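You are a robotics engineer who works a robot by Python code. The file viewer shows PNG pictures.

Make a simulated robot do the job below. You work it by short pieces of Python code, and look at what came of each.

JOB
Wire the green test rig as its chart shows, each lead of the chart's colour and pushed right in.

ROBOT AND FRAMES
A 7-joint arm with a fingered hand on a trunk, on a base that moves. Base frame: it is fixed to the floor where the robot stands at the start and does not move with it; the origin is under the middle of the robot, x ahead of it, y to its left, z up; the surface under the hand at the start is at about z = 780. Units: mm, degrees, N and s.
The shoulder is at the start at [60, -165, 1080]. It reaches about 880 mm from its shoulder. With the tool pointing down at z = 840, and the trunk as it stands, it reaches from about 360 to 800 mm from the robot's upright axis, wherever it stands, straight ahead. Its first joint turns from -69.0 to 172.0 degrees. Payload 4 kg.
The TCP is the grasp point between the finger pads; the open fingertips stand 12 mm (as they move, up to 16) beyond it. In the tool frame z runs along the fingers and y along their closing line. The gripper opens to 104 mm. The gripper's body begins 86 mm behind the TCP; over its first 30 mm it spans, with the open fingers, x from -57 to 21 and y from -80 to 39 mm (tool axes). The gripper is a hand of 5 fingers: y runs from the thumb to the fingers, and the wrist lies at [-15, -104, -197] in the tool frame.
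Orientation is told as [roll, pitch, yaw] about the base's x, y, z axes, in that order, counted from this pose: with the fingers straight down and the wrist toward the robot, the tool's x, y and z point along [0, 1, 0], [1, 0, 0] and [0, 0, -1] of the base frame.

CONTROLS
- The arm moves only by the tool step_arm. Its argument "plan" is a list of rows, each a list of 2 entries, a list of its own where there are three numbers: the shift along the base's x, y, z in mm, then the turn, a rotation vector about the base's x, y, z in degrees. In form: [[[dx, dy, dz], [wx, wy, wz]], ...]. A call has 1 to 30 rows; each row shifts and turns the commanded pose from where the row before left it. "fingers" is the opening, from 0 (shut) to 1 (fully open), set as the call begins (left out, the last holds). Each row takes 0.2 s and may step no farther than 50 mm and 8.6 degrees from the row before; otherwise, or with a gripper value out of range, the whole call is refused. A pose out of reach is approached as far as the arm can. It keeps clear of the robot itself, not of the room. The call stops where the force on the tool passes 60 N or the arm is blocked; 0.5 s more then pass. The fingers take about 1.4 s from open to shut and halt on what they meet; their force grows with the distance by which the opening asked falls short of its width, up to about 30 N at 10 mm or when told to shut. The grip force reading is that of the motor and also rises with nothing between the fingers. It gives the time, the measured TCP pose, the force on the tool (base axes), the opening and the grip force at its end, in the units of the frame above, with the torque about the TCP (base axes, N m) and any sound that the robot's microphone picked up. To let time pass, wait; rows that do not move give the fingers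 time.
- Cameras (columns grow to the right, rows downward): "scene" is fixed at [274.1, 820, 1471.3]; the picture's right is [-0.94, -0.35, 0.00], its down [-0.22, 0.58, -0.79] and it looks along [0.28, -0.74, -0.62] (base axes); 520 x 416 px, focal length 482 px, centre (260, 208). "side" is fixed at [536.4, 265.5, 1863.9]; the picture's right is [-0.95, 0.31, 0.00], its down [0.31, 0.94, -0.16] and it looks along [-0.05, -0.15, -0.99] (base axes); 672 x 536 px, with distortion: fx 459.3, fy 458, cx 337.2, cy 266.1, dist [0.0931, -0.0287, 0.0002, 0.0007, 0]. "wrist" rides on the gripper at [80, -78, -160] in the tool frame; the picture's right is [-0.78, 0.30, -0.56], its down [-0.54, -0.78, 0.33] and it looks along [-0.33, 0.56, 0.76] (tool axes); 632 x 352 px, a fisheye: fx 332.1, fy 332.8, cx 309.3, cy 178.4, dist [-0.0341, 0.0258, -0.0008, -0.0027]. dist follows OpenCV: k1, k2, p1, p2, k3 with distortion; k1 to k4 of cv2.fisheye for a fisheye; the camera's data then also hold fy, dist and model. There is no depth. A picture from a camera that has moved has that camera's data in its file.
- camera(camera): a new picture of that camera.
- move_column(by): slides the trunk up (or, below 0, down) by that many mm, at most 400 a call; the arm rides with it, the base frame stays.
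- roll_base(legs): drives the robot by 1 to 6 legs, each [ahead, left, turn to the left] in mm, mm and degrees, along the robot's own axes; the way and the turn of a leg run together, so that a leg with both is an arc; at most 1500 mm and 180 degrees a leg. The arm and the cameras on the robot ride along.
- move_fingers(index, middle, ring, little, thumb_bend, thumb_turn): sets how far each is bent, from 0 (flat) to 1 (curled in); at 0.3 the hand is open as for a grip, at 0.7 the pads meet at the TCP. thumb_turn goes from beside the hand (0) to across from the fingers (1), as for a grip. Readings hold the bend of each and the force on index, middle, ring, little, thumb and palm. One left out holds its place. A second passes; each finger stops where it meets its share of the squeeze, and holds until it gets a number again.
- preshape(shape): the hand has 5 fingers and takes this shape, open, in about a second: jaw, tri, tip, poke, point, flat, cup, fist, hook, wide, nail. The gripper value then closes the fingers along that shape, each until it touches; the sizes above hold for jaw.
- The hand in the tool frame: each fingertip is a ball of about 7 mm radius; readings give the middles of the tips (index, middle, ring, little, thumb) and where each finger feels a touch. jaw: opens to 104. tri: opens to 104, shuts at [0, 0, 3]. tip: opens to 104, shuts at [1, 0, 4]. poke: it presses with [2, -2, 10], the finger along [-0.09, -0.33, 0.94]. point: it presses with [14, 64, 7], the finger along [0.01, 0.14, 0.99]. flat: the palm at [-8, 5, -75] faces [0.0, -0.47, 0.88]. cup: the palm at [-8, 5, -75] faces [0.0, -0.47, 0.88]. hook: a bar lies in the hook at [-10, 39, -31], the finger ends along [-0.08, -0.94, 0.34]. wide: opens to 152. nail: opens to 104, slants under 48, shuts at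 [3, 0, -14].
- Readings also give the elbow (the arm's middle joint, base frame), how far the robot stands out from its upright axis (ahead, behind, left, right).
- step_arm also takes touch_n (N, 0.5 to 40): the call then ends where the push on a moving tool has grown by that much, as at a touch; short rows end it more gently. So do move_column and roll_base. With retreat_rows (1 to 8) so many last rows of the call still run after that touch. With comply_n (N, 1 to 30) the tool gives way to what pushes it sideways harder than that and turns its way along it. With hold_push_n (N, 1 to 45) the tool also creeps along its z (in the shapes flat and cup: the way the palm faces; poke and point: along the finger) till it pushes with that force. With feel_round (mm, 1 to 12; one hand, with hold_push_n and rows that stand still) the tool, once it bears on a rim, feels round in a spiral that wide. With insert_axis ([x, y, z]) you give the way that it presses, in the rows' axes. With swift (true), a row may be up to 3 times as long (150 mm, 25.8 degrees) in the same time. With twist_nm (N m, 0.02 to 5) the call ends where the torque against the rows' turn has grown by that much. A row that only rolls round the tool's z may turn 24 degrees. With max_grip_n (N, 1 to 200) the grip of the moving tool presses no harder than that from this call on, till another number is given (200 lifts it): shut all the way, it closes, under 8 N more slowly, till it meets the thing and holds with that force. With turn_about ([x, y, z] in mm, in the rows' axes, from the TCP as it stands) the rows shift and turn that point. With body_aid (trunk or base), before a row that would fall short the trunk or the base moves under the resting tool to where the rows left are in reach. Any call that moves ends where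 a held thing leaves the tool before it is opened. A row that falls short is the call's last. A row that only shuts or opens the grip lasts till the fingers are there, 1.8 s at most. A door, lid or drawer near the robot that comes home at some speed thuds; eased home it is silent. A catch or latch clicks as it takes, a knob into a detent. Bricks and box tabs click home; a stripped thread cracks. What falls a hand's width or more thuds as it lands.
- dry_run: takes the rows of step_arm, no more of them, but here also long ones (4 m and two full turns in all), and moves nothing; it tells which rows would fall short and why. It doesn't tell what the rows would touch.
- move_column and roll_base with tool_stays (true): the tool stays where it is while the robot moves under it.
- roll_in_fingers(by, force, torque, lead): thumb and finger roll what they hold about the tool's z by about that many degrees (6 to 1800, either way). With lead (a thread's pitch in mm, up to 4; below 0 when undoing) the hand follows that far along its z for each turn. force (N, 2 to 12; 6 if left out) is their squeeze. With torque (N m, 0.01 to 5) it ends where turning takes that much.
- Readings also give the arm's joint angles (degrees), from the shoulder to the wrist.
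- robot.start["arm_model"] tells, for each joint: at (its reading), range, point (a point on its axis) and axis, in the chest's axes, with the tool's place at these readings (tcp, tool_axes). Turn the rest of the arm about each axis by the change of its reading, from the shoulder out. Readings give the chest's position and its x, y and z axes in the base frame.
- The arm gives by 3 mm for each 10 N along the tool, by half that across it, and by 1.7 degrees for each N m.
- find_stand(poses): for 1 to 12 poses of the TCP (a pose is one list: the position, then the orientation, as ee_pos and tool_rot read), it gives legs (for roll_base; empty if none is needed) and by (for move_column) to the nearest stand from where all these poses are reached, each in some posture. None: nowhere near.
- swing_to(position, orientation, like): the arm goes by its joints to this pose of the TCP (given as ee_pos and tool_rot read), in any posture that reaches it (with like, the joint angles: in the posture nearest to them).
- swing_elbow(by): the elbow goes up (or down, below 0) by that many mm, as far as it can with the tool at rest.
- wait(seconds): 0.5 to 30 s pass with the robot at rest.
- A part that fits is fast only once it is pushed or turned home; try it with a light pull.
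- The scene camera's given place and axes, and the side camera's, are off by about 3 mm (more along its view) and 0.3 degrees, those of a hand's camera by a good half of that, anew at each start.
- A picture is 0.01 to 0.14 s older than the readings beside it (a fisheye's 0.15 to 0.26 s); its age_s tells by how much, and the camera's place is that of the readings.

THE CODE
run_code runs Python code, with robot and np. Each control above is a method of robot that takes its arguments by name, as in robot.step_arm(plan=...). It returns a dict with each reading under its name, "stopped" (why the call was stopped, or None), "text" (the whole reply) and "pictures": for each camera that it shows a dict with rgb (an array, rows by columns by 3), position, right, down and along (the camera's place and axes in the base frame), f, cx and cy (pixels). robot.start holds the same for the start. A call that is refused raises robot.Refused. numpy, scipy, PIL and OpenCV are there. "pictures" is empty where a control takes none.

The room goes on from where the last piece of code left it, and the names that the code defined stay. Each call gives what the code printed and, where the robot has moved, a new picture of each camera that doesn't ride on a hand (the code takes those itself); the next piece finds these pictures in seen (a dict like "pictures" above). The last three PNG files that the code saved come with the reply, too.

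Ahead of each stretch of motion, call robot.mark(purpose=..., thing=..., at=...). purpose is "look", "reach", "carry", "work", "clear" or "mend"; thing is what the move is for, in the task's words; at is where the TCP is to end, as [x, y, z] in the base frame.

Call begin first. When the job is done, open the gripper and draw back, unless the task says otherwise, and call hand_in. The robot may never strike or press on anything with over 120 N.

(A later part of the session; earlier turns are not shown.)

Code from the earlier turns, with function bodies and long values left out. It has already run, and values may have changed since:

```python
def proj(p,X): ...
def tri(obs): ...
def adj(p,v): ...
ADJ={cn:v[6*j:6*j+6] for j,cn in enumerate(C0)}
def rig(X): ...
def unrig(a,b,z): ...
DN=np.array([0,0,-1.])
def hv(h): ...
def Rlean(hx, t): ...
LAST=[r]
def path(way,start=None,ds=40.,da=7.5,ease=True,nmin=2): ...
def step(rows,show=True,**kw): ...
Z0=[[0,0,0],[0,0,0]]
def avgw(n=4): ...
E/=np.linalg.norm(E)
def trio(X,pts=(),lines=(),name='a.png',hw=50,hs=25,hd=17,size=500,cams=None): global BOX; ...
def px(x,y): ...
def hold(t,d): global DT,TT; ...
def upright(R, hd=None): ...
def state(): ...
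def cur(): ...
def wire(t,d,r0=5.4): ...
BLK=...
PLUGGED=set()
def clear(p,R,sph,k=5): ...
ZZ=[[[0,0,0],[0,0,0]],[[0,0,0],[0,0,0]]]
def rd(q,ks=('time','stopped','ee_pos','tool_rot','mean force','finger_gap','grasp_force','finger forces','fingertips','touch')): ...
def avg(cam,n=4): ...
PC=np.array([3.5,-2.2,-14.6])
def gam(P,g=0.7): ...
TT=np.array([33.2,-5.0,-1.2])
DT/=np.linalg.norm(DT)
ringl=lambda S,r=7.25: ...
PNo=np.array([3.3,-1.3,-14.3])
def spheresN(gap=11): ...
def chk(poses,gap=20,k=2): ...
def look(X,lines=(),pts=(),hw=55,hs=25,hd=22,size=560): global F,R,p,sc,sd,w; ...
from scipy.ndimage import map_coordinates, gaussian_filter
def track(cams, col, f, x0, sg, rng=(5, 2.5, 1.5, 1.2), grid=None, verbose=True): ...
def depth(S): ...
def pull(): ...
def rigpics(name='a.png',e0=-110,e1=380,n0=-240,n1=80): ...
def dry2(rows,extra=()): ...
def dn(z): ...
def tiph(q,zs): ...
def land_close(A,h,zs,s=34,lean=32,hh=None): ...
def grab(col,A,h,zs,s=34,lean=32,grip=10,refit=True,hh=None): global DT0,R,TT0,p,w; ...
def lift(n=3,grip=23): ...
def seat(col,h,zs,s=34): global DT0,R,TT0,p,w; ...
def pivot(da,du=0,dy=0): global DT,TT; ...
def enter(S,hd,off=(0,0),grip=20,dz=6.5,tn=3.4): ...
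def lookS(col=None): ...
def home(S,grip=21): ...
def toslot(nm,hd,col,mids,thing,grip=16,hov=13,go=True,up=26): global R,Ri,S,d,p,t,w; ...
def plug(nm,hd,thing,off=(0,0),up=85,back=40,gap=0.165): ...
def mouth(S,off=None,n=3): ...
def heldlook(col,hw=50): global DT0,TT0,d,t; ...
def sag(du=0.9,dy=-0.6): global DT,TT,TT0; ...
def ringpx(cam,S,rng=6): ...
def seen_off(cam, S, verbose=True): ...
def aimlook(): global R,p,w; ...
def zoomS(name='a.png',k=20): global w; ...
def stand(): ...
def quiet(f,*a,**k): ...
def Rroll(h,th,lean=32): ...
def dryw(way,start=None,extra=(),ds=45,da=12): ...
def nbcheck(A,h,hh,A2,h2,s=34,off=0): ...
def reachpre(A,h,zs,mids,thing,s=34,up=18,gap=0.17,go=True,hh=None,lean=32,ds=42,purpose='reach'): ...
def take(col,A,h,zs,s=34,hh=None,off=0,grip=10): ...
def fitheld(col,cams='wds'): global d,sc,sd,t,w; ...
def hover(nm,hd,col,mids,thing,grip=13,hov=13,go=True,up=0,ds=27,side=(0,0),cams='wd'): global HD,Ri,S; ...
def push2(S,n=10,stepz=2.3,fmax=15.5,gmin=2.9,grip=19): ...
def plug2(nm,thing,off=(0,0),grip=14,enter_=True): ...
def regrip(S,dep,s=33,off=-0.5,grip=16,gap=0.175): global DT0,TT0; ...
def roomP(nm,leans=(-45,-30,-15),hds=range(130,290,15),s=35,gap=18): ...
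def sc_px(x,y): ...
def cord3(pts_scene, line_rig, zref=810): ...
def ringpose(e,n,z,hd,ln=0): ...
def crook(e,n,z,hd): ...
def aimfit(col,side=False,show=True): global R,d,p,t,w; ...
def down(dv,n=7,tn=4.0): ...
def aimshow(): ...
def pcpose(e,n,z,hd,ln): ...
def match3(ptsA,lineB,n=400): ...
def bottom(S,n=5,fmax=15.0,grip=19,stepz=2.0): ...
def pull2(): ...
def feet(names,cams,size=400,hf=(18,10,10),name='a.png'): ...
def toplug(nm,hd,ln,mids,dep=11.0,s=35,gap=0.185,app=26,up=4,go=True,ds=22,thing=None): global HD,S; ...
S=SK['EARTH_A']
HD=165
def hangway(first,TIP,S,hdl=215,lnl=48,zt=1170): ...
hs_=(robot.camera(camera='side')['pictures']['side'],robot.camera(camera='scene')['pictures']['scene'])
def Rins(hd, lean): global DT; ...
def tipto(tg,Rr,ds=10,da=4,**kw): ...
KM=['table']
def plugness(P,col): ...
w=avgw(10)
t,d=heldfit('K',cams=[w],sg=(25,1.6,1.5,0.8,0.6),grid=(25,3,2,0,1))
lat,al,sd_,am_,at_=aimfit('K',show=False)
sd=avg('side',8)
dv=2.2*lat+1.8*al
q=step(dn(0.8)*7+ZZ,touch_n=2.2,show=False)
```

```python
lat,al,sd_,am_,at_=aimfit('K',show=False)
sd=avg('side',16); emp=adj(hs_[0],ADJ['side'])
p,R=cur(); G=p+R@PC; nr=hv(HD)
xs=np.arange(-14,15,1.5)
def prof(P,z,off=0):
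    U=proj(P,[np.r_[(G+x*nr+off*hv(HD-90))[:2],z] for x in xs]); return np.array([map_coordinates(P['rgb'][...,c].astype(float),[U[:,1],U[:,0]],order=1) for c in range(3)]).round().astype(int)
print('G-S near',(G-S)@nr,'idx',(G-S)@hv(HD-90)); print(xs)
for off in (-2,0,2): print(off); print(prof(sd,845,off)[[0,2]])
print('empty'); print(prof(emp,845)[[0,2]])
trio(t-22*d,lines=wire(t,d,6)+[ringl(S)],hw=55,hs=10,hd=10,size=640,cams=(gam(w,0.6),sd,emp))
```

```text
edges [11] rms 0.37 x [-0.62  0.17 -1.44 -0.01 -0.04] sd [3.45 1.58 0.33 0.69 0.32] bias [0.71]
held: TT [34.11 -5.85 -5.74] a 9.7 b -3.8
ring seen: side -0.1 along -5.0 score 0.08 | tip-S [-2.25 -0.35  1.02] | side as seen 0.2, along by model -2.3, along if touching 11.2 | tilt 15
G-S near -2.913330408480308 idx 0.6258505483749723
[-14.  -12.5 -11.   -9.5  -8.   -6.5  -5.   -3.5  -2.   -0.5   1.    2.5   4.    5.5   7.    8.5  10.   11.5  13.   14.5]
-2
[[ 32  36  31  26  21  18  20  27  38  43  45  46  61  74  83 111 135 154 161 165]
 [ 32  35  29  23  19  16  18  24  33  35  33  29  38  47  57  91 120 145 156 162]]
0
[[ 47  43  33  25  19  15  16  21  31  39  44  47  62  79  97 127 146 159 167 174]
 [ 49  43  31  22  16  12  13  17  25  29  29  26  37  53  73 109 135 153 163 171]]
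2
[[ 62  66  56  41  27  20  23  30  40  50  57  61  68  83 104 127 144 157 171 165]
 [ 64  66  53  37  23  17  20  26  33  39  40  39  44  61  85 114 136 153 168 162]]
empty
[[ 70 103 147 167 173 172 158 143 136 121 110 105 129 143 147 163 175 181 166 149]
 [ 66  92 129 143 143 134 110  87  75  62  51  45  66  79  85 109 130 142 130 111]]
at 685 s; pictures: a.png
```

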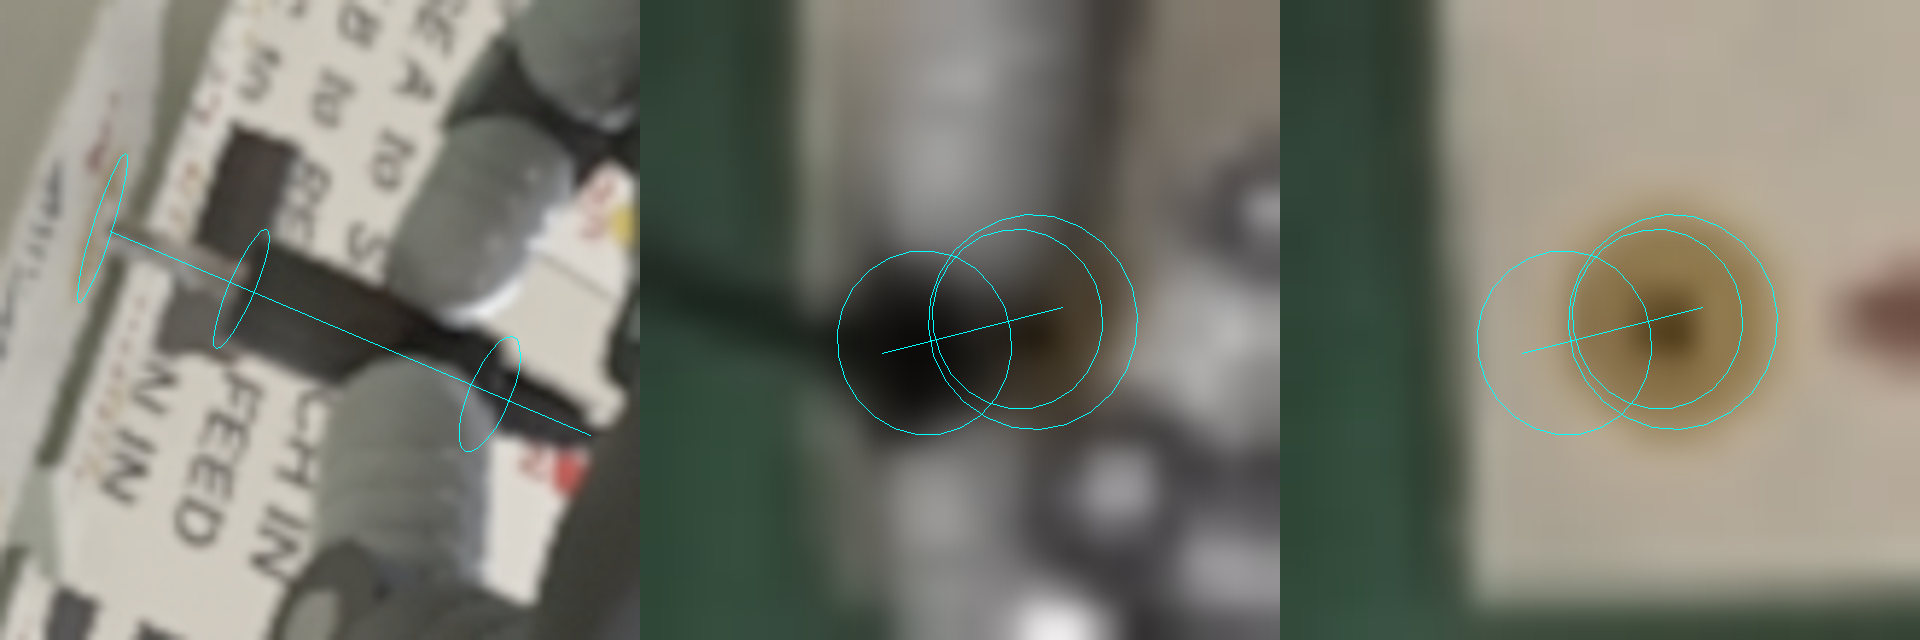

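```python
p,R=cur(); F=[p+R@np.array(f) for f in LAST[0]['fingertips']]; sp=spheresN(5)
sc=avg('scene',8)
ln=[[F[0],p+R@np.array(sp['iDIP'][0]),p+R@np.array(sp['iPIP'][0])],[F[4],p+R@np.array(sp['tIP'][0]),p+R@np.array(sp['tP1'][0]),p+R@np.array(sp['tMCP'][0])],[F[1],p+R@np.array(sp['mDIP'][0]),p+R@np.array(sp['mPIP'][0])]]
trio(S+[0,0,30],pts=F+[S],lines=ln+[ringl(S)],hw=70,hs=32,hd=26,size=640,cams=(gam(w,0.6),gam(sc,0.7),gam(sd,0.8)))
print(state()['parts'],LAST[0]['tool_rot'],LAST[0]['fingertips'])
```

```text
(array([539.3, 321. , 850. ]), array([541.05, 321.84, 848.32]), array([540.02, 320.12, 849.71])) [-64.9, -3.5, 73.2] [[4.8, 8.4, -13.2], [-9.8, -2.2, -59.2], [-25.1, -4.1, -64.5], [-37.0, -5.0, -69.7], [2.6, -13.6, -14.5]]
at 685 s; pictures: a.png
```

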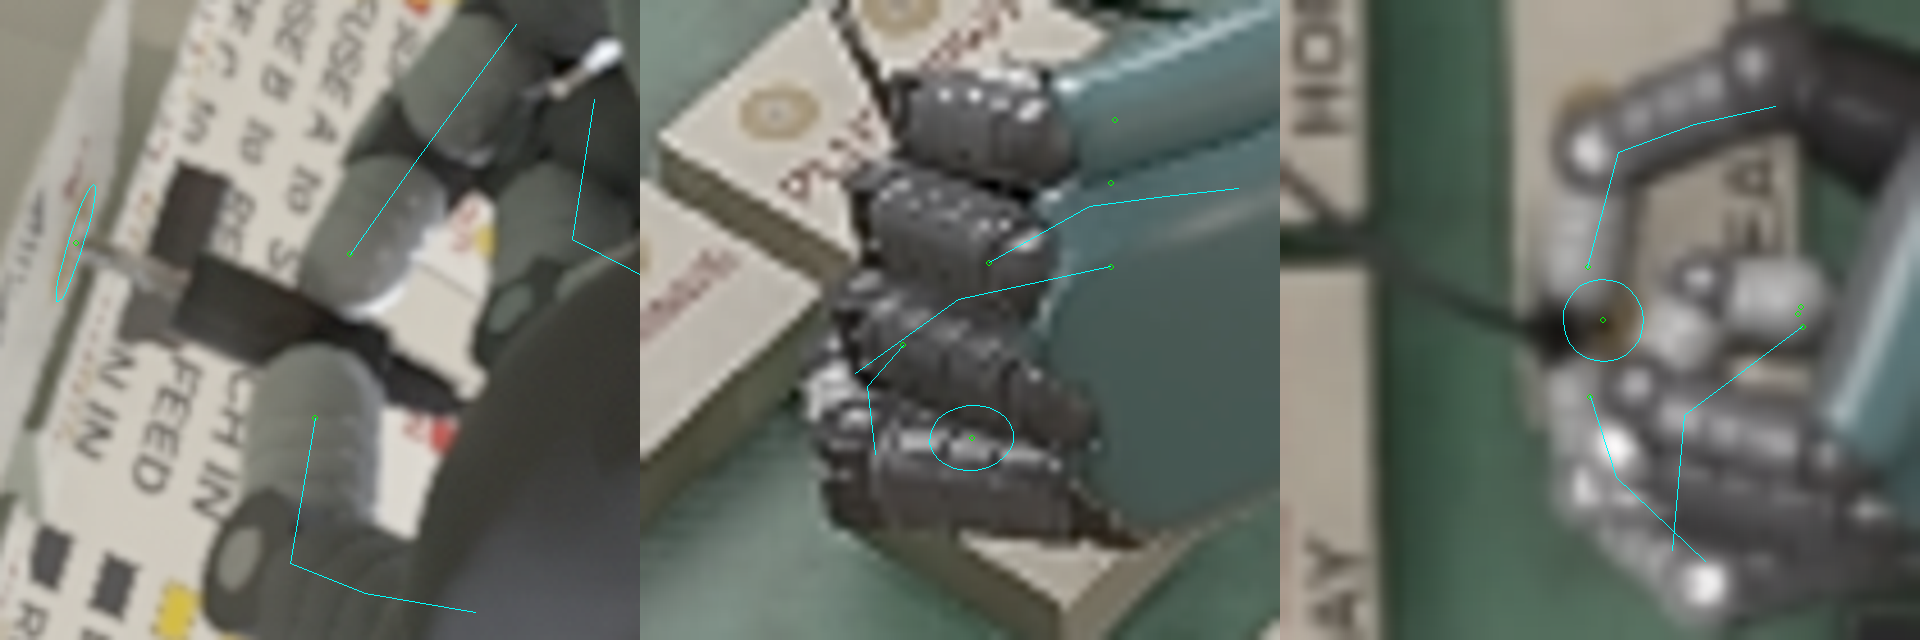

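```python
dv=-5.4*al-0.2*lat
q=step([[[0,0,1.2],[0,0,0]]]+[[(dv/3).tolist(),[0,0,0]]]*3+[Z0],show=False)
hold(S+[0,0,1.5],np.array([0,0,-1.]))
q=step(dn(0.9)*8+ZZ,touch_n=2.8,show=False); rd(q,('stopped','mean force','wrist_force','finger_gap','finger forces')); print('depth %.1f'%depth(S))
sd=avg('side',8); trio(S+[0,0,20],lines=[ringl(S)],hw=55,hs=12,size=700,cams=(gam(avgw(4),0.6),gam(sd,0.8)),name='b.png')
zoomS()
```

```text
stopped stopped in row 9: the force on the tool changed by as much as was asked; the commanded pose now lies on the row's line, as far along as the tool got; mean force None; wrist_force [0.2, -0.2, 0.5]; finger_gap 4.6; finger forces [6.8, 0.0, 0.1, 0.0, 7.1, 0.1]
depth 3.2
at 688 s; pictures: scene, side, b.png, a.png
```

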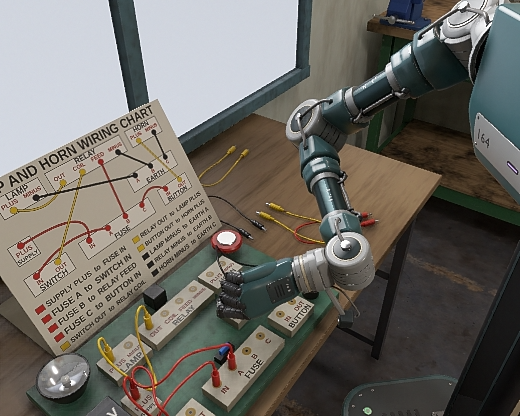

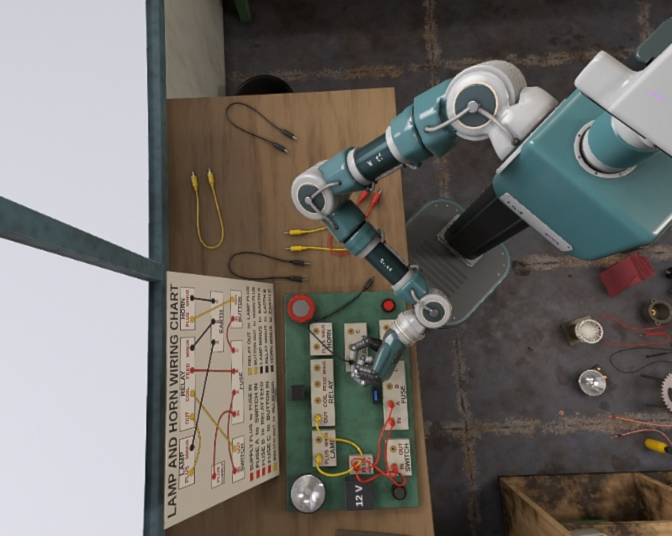

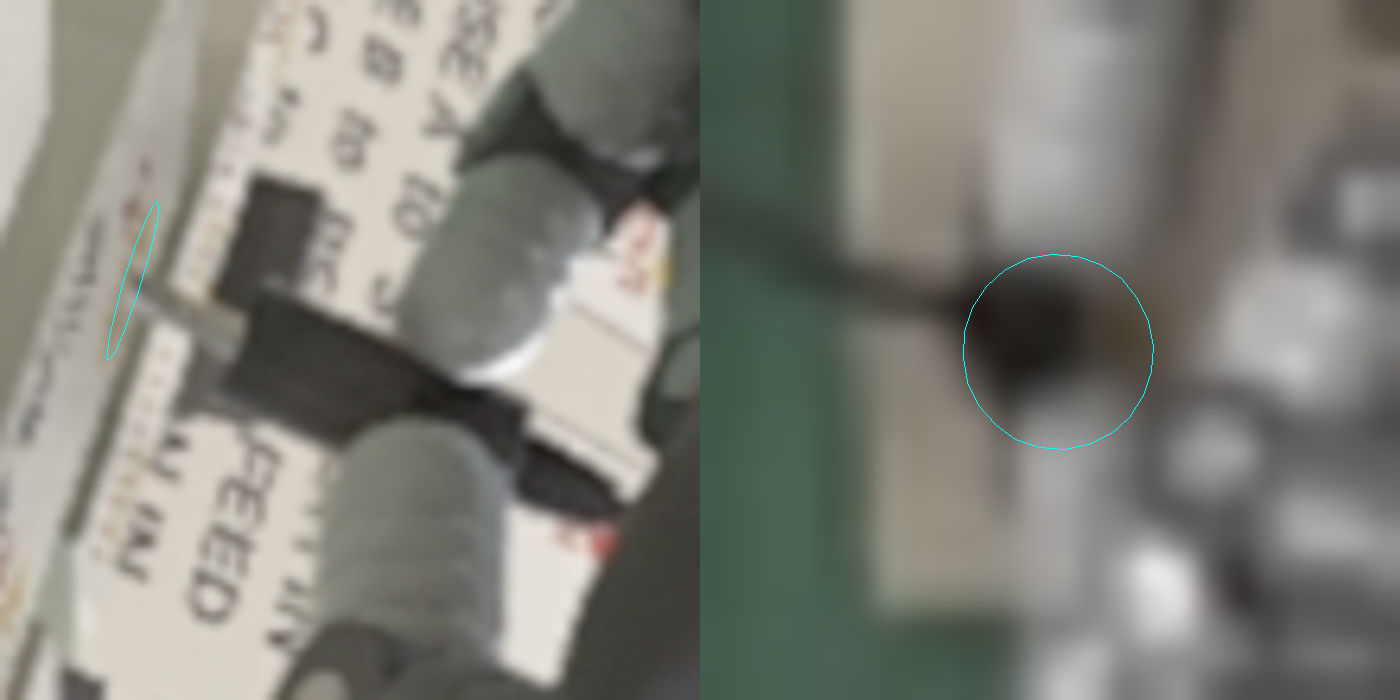

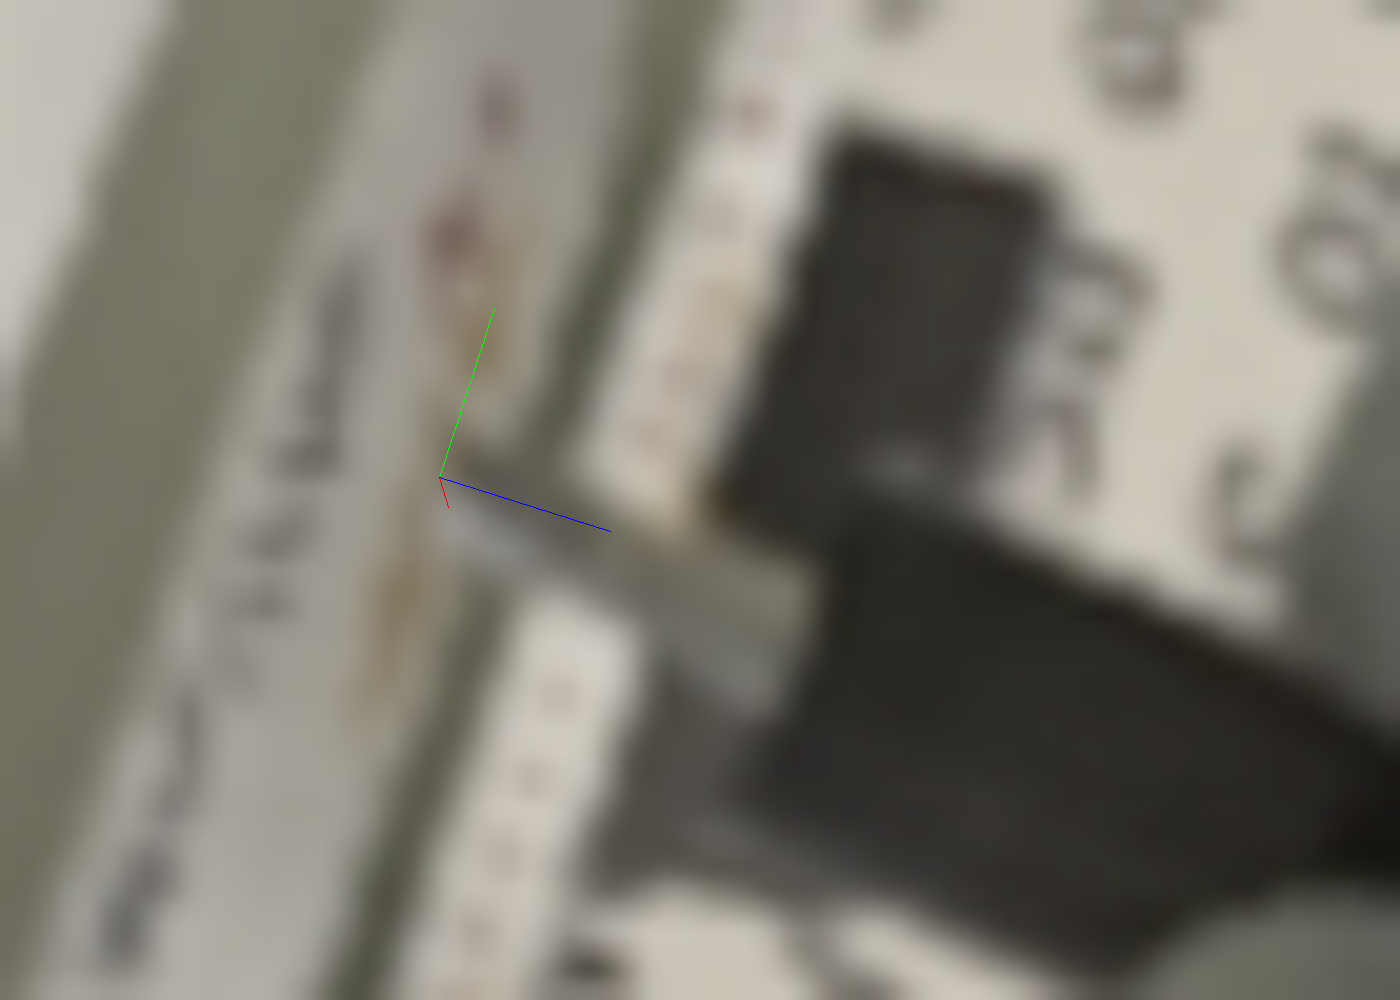

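```python
d_=5.3*E+2.5*hv(165)+[0,0,-47]; d_/=np.linalg.norm(d_); hold(S-[0,0,3],d_)
p,R=cur(); Ri=upright(R); pg=S-[0,0,4.2]-Ri@TT; print(pg-p,clear(pg-[0,0,9],Ri,spheresN(6),3))
rows=path([(pg,Ri)],ds=3,da=2.2,ease=False)[0]
q=step(rows+ZZ,show=False); rd(q,('mean force','finger_gap','finger forces'))
for i in range(4):
    f=np.array(q['mean force']); 
    if f[2]>5.0 or q['finger_gap']<3.2: break
    c=np.clip(np.sign(f[:2])*np.maximum(np.abs(f[:2])-0.4,0)*0.5,-0.7,0.7)
    q=step([[[c[0],c[1],-1.6],[0,0,0]]]+ZZ,show=False); print('%.1f'%depth(S),q['mean force'],q['finger_gap'],q['finger forces'][0])
sd=avg('side',8); trio(S+[0,0,20],lines=[ringl(S)]+wire(S-[0,0,6],DN,6),hw=55,hs=12,size=700,cams=(gam(avgw(4),0.6),gam(sd,0.8)))
```

```text
[-0.58  3.61 -0.74] [(11.8, 'itip', 'EARTH'), (12.3, 'ttip', 'EARTH'), (13.9, 'iDIP', 'EARTH')]
mean force [0.2, 0.08, 2.04]; finger_gap 4.6; finger forces [9.6, 0.1, 0.0, 0.0, 10.0, 0.0]
4.1 [0.53, 0.65, 2.76] 5.0 10.9
5.2 [0.57, 2.74, 3.26] 5.0 12.5
6.9 [0.59, 1.88, 4.7] 5.0 11.9
8.5 [-1.27, -0.07, 6.4] 5.4 11.5
at 693 s; pictures: scene, side, a.png
```

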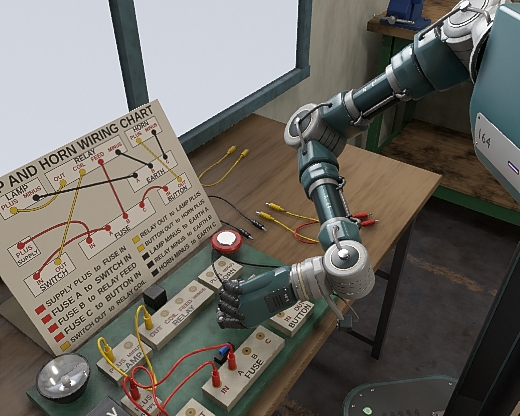

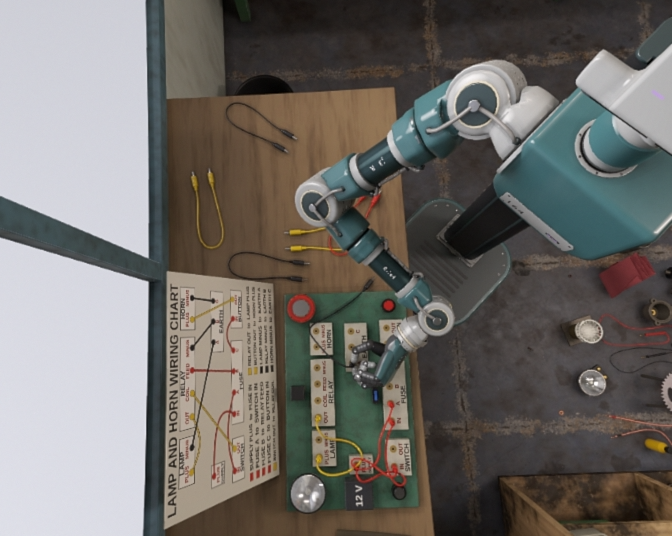

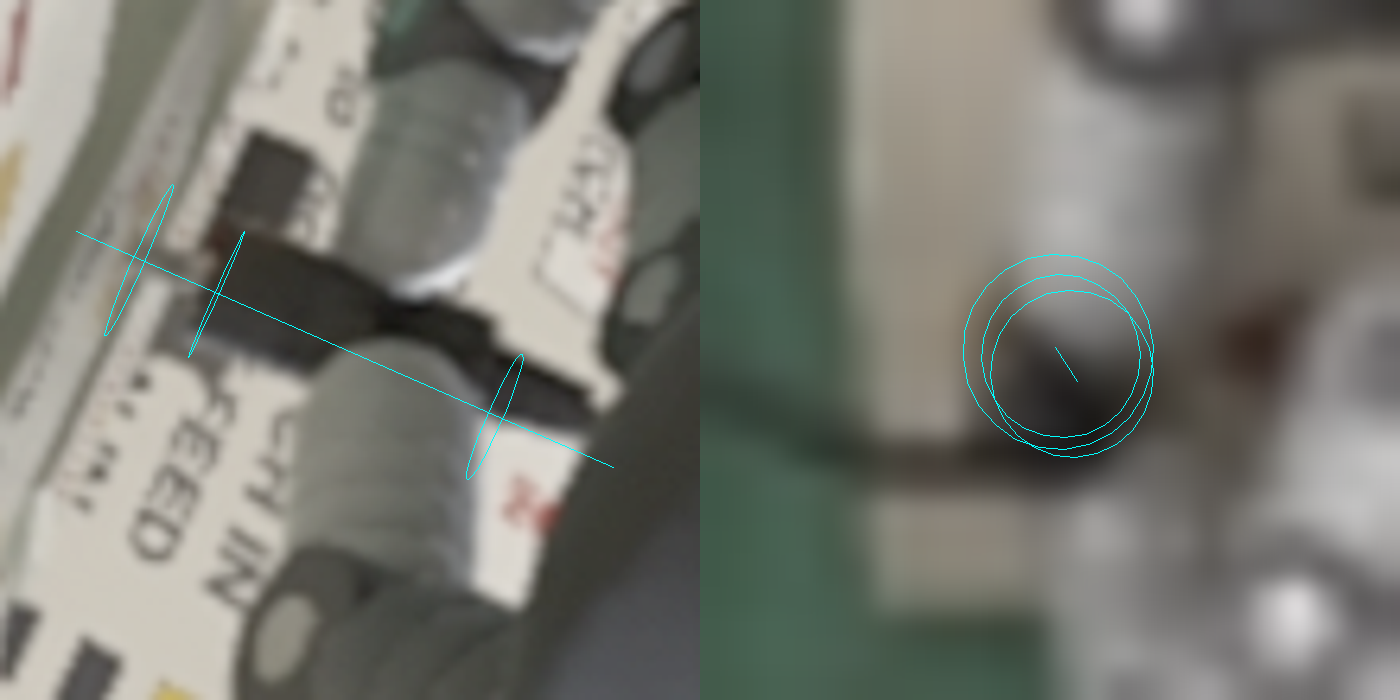

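```python
def regrip2(dep,lean=-60,s=34,off=-0.7,grip=16,gap=0.175,hd=None):
    Rr=Rlean(HD if hd is None else hd,lean); G=S+[0,0,s-dep]+off*hv(HD); pg=G-Rr@PC
    f=(LAST[0].get('mean force') or [0,0,0])[2]
    q=step([[[0,0,max(0,f)/1.9],[0,0,0]],Z0],fingers=gap,show=False)
    p,R=cur(); print('shift',pg-p); rows=path([(pg,Rr)],start=(p,R),ds=3,da=3,ease=False)[0]
    q=step(rows+[Z0],show=False); rd(q,('wrist_force','finger forces','touch'))
    q=step([Z0]*3,fingers=0.0,max_grip_n=grip,show=False); rd(q,('mean force','finger_gap','grasp_force','finger forces','touch'))
    hold(S-[0,0,dep],DN); return q
def home(S,fmax=19):
    r_=push2(S,n=9,fmax=fmax,grip=20); print(r_)
    if r_=='snap': bottom(S,fmax=16,grip=20)
    return r_
q=regrip2(7.0)
if q['finger_gap']>3.8: r_=home(S)
look(S+[0,0,14],hw=60,hs=30,hd=20,size=640,lines=wire(S-[0,0,13.4],DN,6))
```

```text
shift [ 2.6  -3.35  0.66]
wrist_force [0.5, -1.0, 1.0]; finger forces [0.1, 0.0, 0.0, 0.0, 0.0, 0.0]; touch None
mean force [0.57, 1.01, 1.01]; finger_gap 7.0; grasp_force 15.7; finger forces [15.8, 0.0, 0.0, 0.0, 11.5, 0.0]; touch [[8.0, 5.0, -9.3], None, None, None, [3.8, -6.4, -15.0]]
  depth 7.6 [0.06, 0.98, 3.92] 7.0 16.5 16.0 []
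  depth 9.4 [0.26, 0.41, 5.65] 7.1 17.3 16.1 []
  depth 10.5 [0.19, -0.57, 8.58] 7.1 16.4 16.9 []
  depth 10.7 [0.04, -0.37, 11.59] 7.0 16.4 17.9 []
  depth 12.6 [0.15, -1.1, 14.66] 7.0 16.9 18.5 []
  depth 17.0 [-0.12, -0.43, 10.93] 7.0 17.2 18.0 [('heard', 'snap')]
snap
  on: depth 17.3 [-0.3, -1.37, 14.29] 7.1 []
  on: depth 18.2 [0.21, -2.0, 16.1] 7.1 []
at 703 s; pictures: scene, side, a.png
```

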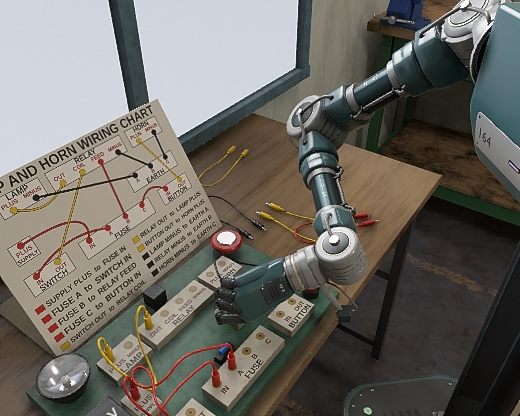

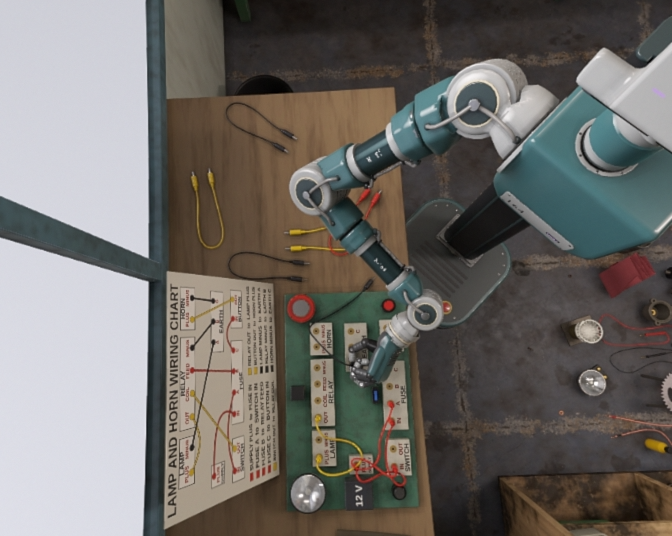

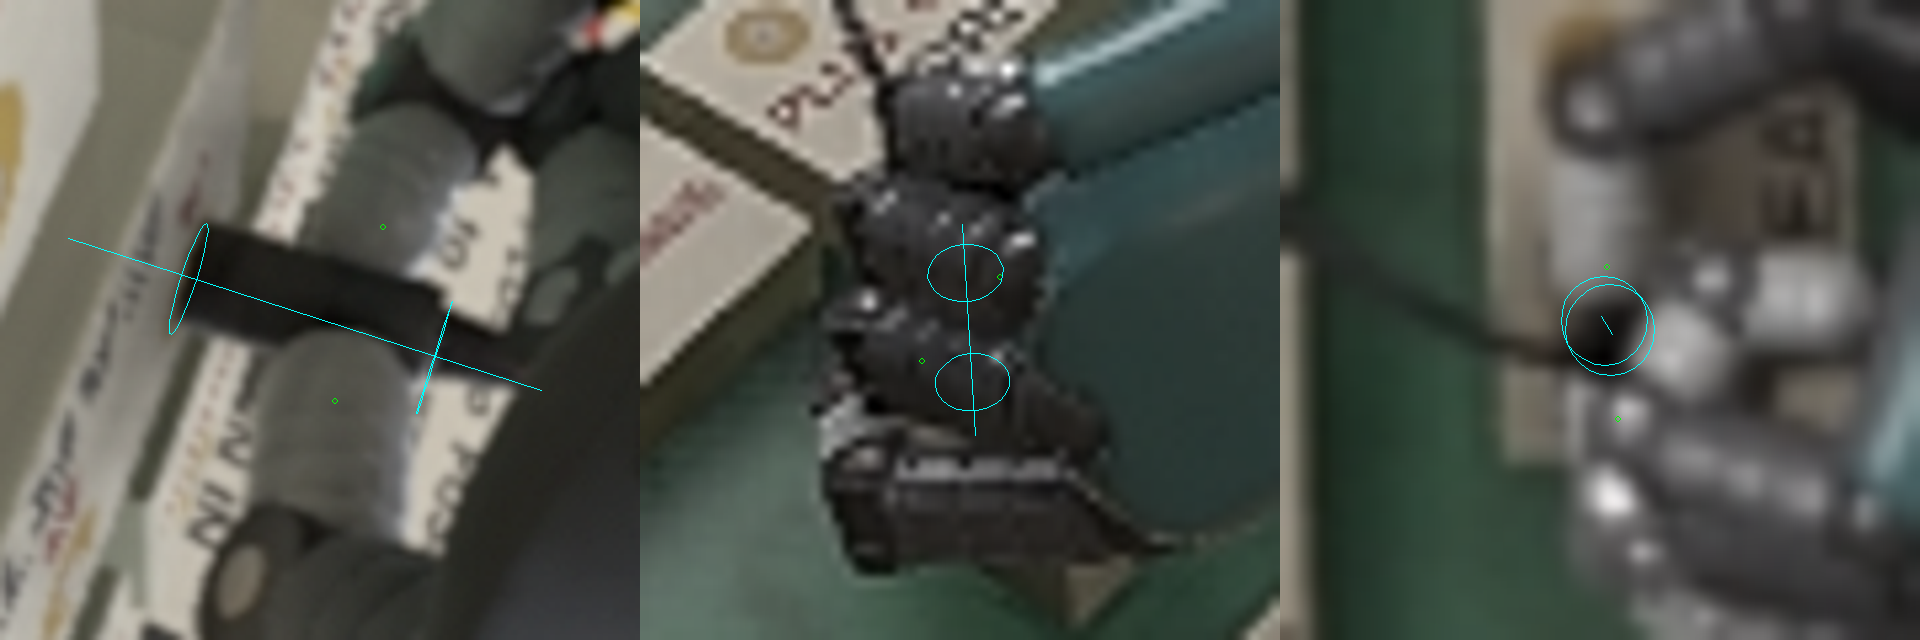

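```python
q=pull2(); PLUGGED.add('EARTH_A')
p,R=cur()
wy=[(p+18*hv(HD)+[0,0,6],R),(p+45*hv(HD+10)+[0,0,70],Rlean(172,-45)),(unrig(-60,-100,930),Rlean(200,-5))]
rows,poses=path(wy,ds=30,da=7.4); chk(poses[1:],18)
if dry2(rows):
    robot.mark(purpose='clear',thing='black lead plug in EARTH A',at=wy[-1][0].tolist())
    q=step([[[0,0,-1.2],[0,0,0]]],fingers=0.175,show=False); q=step(rows+ZZ,show=False); rd(q,('stopped','ee_pos','mean force'))
rigpics('b.png',e0=-280,e1=210)
look(unrig(-110,-125,790),hw=70,hs=30,hd=30,size=620)
```

```text
pull [-0.86, -1.29, -3.03] 5.7 depth 12.2 []
least clearance [((4.1, 'ttip', 'EARTH_A'), 0), ((16.0, 'itip', 'EARTH_A'), 1), ((38.9, 'itip', 'EARTH_A'), 2)]
stopped None; ee_pos [465.0, 198.7, 930.4]; mean force [-0.11, 0.12, 0.09]
at 712 s; pictures: scene, side, b.png, a.png
```

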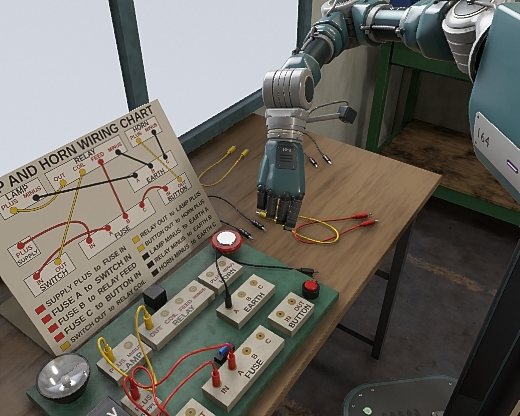

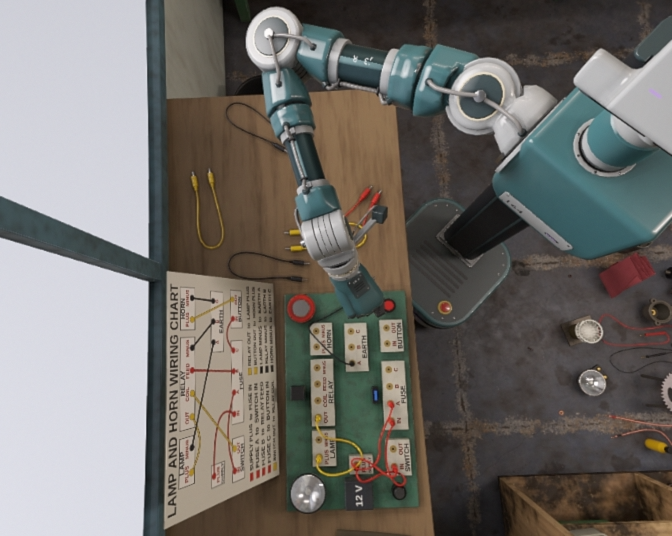

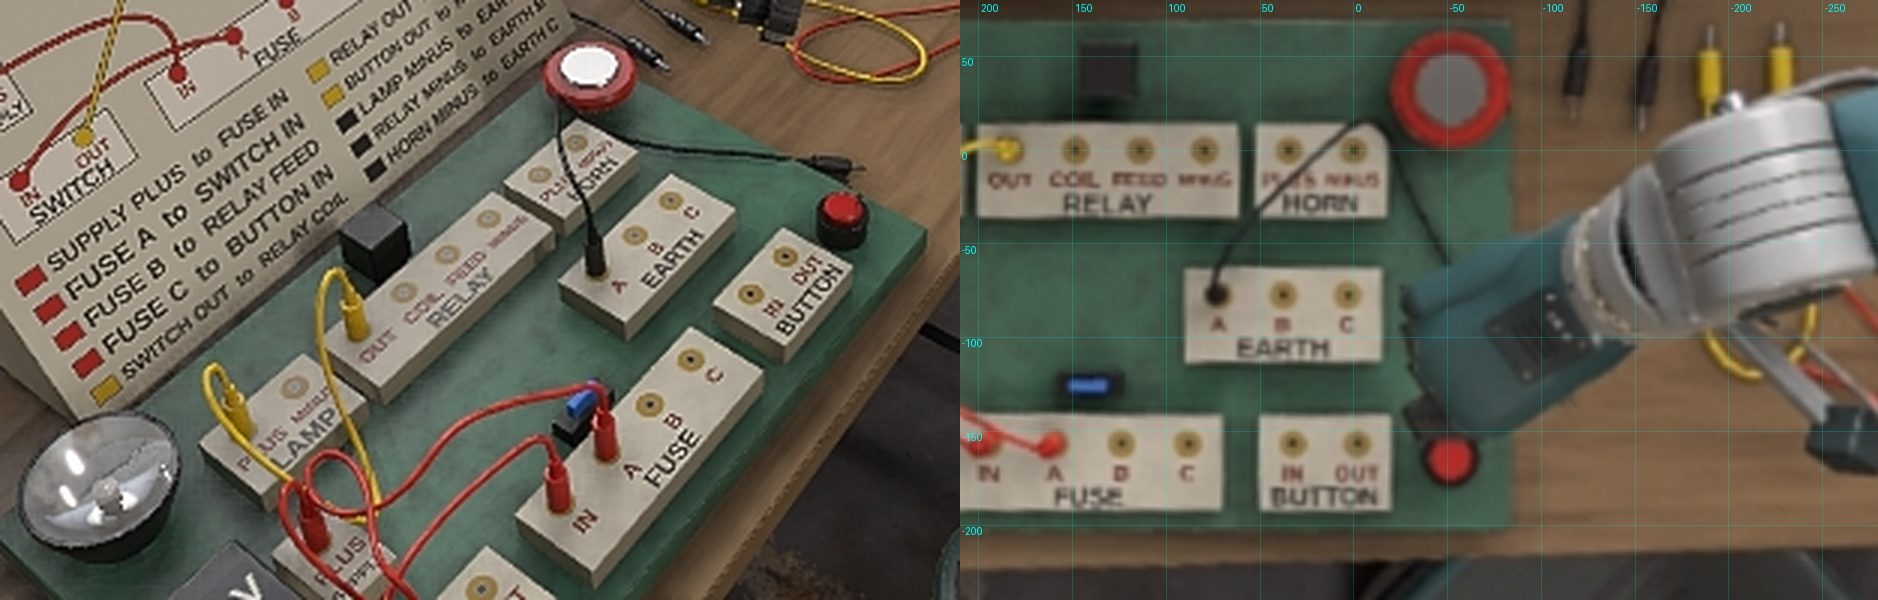

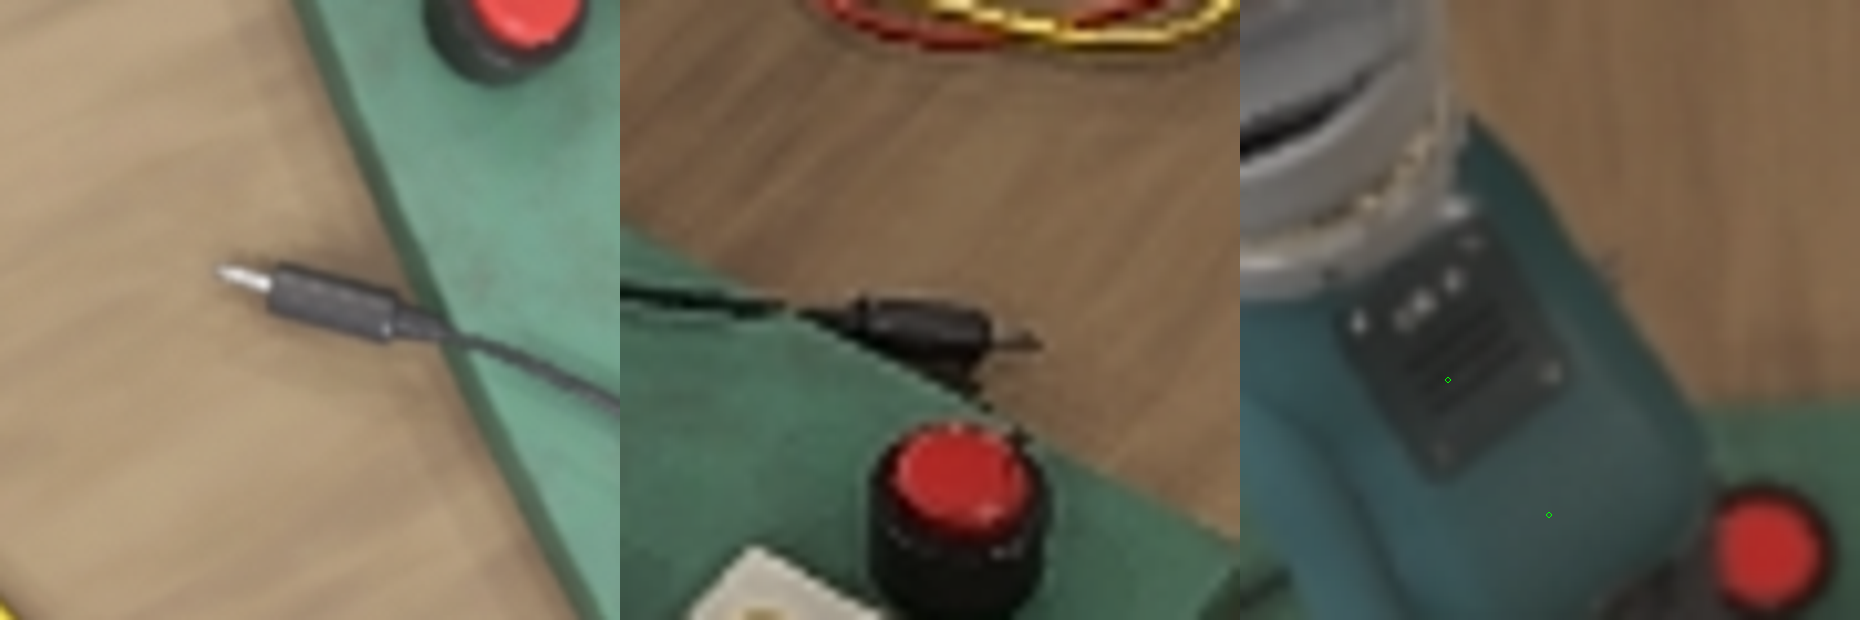

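```python
KM[0]='table'
Xt,e1=tri([px(217,271),px(1040,342)]); Xb,e2=tri([px(445,333),px(815,318)]); print(rig(Xt),e1,rig(Xb),e2,np.linalg.norm(Xt-Xb))
d_=(Xt-Xb)/np.linalg.norm(Xt-Xb); h=np.degrees(np.arctan2(d_[1],d_[0]))%360; pit=np.degrees(np.arcsin(-d_[2])); print(h,pit)
w=avgw(6); sc=avg('scene',6)
def freefit(col,Xt,h,pit,cams,sg=(4,4,8,2,6),grid=None):
    d0=lambda x:hv(h+x[2])*np.cos(np.radians(pit+x[4]))+DN*np.sin(np.radians(pit+x[4])); C=Xt-27*d0([0]*5)
    f=lambda x:(C+x[0]*hv(h)+x[1]*hv(h-90)+[0,0,x[3]]+27*d0(x),d0(x))
    x=track(cams,col,f,[0]*5,sg,grid=grid); return f(x)+(h+x[2],pit+x[4])
t,d,h,pit=freefit('K',Xt,h,pit,[w,sc]); print(rig(t),h,pit,'pinch point',rig(t-34*d))
trio(t-25*d,lines=wire(t,d,6),hw=40,hs=22,size=700,cams=(gam(w,0.8),gam(sc,0.8)))
for hh in (h,h+8,h+16):
    for ln in (20,14,8):
        Rr=Rlean(hh,ln); pg=t-34*d-Rr@PNo; print('%.0f'%hh,ln,clear(pg,Rr,spheresN(18),4))
```

```text
[-123.8  -140.47  782.33] [0.7250597324816809, 0.7250597324817638] [ -88.99 -110.94  799.35] [1.0699310302032907, 1.069931030203204] 48.72171089355007
213.39804504320384 20.457181992692064
edges [30, 18] rms 0.35 x [ 0.29  0.   -0.   -0.87  1.91] sd [0.22 0.13 0.58 0.59 2.1 ] bias [0.72 0.66]
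[-123.77 -140.45  780.62] 213.39554026858866 22.369894801230863 pinch point [ -99.8  -120.11  793.56]
213 20 [(-7.7, 'iDIP', 'board'), (-6.7, 'iPIP', 'button'), (-4.4, 'itip', 'board'), (-4.0, 'rPIP', 'board')]
213 14 [(-7.7, 'iDIP', 'board'), (-6.7, 'iPIP', 'button'), (-4.5, 'itip', 'board'), (-1.5, 'mPIP', 'board')]
213 8 [(-7.7, 'iDIP', 'board'), (-5.4, 'iPIP', 'button'), (-4.6, 'itip', 'board'), (0.2, 'mPIP', 'board')]
221 20 [(-7.7, 'iDIP', 'board'), (-4.2, 'iPIP', 'button'), (-4.0, 'rPIP', 'board'), (-3.5, 'mPIP', 'board')]
221 14 [(-7.7, 'iDIP', 'board'), (-2.7, 'itip', 'board'), (-2.5, 'iPIP', 'button'), (-1.5, 'mPIP', 'board')]
221 8 [(-7.7, 'iDIP', 'board'), (-2.8, 'itip', 'board'), (-0.8, 'iPIP', 'button'), (0.2, 'mPIP', 'board')]
229 20 [(-7.7, 'iDIP', 'board'), (-4.0, 'rPIP', 'board'), (-3.5, 'mPIP', 'board'), (-2.3, 'mPIP', 'button')]
229 14 [(-7.7, 'iDIP', 'board'), (-2.6, 'mPIP', 'button'), (-1.5, 'mPIP', 'board'), (-0.8, 'itip', 'board')]
229 8 [(-7.7, 'iDIP', 'board'), (-2.5, 'mPIP', 'button'), (-0.9, 'itip', 'board'), (0.2, 'mPIP', 'board')]
at 712 s; pictures: a.png
```

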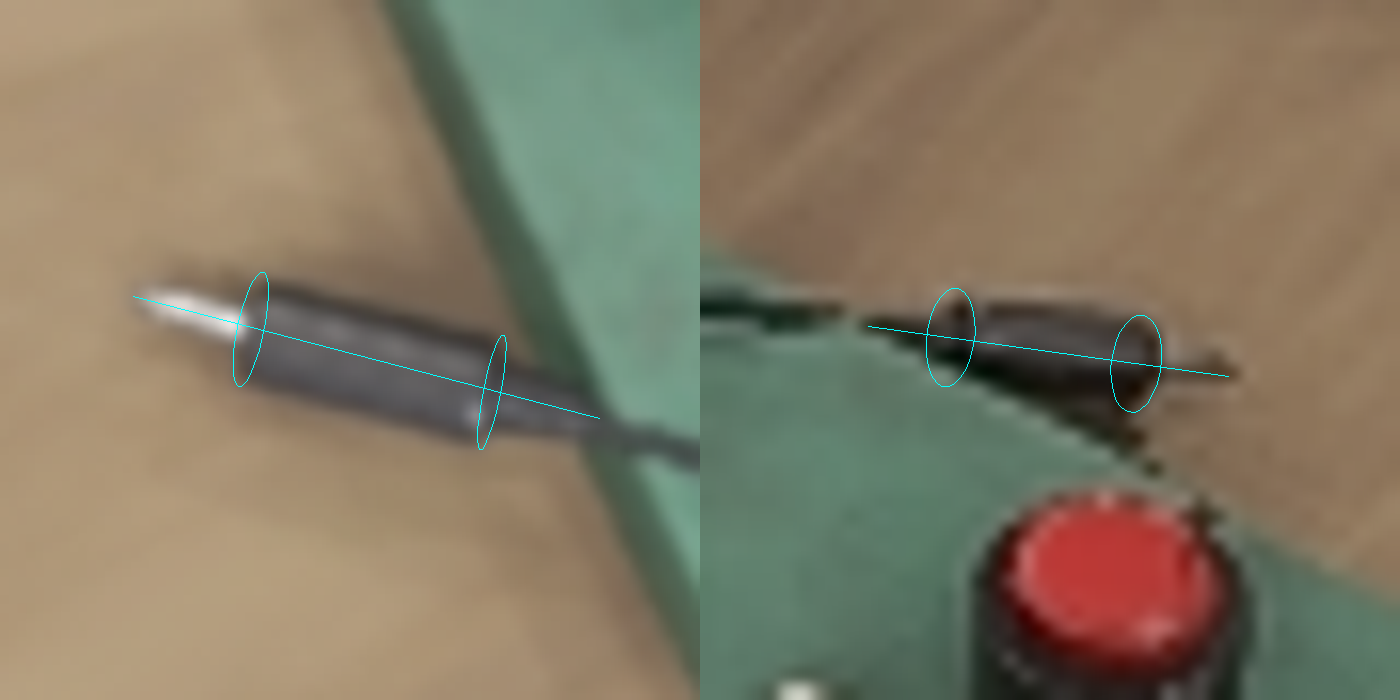

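```python
BLK['button']=((-63,-177,802),(-41,-155,825))
hh=245; Rg=Rlean(hh,4); s_=32.5
G=t-s_*d+[0,0,-1.0]; pg=G-Rg@PNo; print(clear(pg,Rg,spheresN(21),6))
rows,poses=path([(pg+[0,0,75],Rlean(235,2)),(pg+[0,0,26],Rg)],ds=25,da=7.4); chk(poses[1:],21)
if dry2(rows,dn(26)):
    robot.mark(purpose='reach',thing='black lead, loose plug',at=pg.tolist())
    q=step(rows+ZZ,fingers=0.205,show=False)
    w=avgw(6); t,d,h,pit=freefit('K',t,h,pit,[w],sg=(3,3,4,0.7,1.5),grid=(3,3,4,0,0)); print(rig(t),h,pit,'pinch point',rig(t-s_*d))
    look(t-28*d,lines=wire(t,d,6)+[[unrig(-87,-90,802),unrig(-87,-170,802)]],hw=65,hs=26,size=620)
```

```text
[(-2.9, 'rPIP', 'button'), (-0.3, 'mPIP', 'board'), (0.8, 'iDIP', 'board'), (2.7, 'iPIP', 'board'), (3.7, 'mDIP', 'board'), (4.0, 'itip', 'board')]
least clearance [((8.5, 'rPIP', 'button'), 7), ((18.8, 'rPIP', 'button'), 6), ((35.2, 'iDIP', 'button'), 5)]
edges [12] rms 0.33 x [ 0.68 -1.31 -0.3  -0.08  0.06] sd [0.24 0.4  1.53 0.69 1.45] bias [0.85]
[-125.05 -139.98  780.51] 213.09758953372454 22.426332289141396 pinch point [-102.24 -120.43  792.91]
at 714 s; pictures: scene, side, a.png
```

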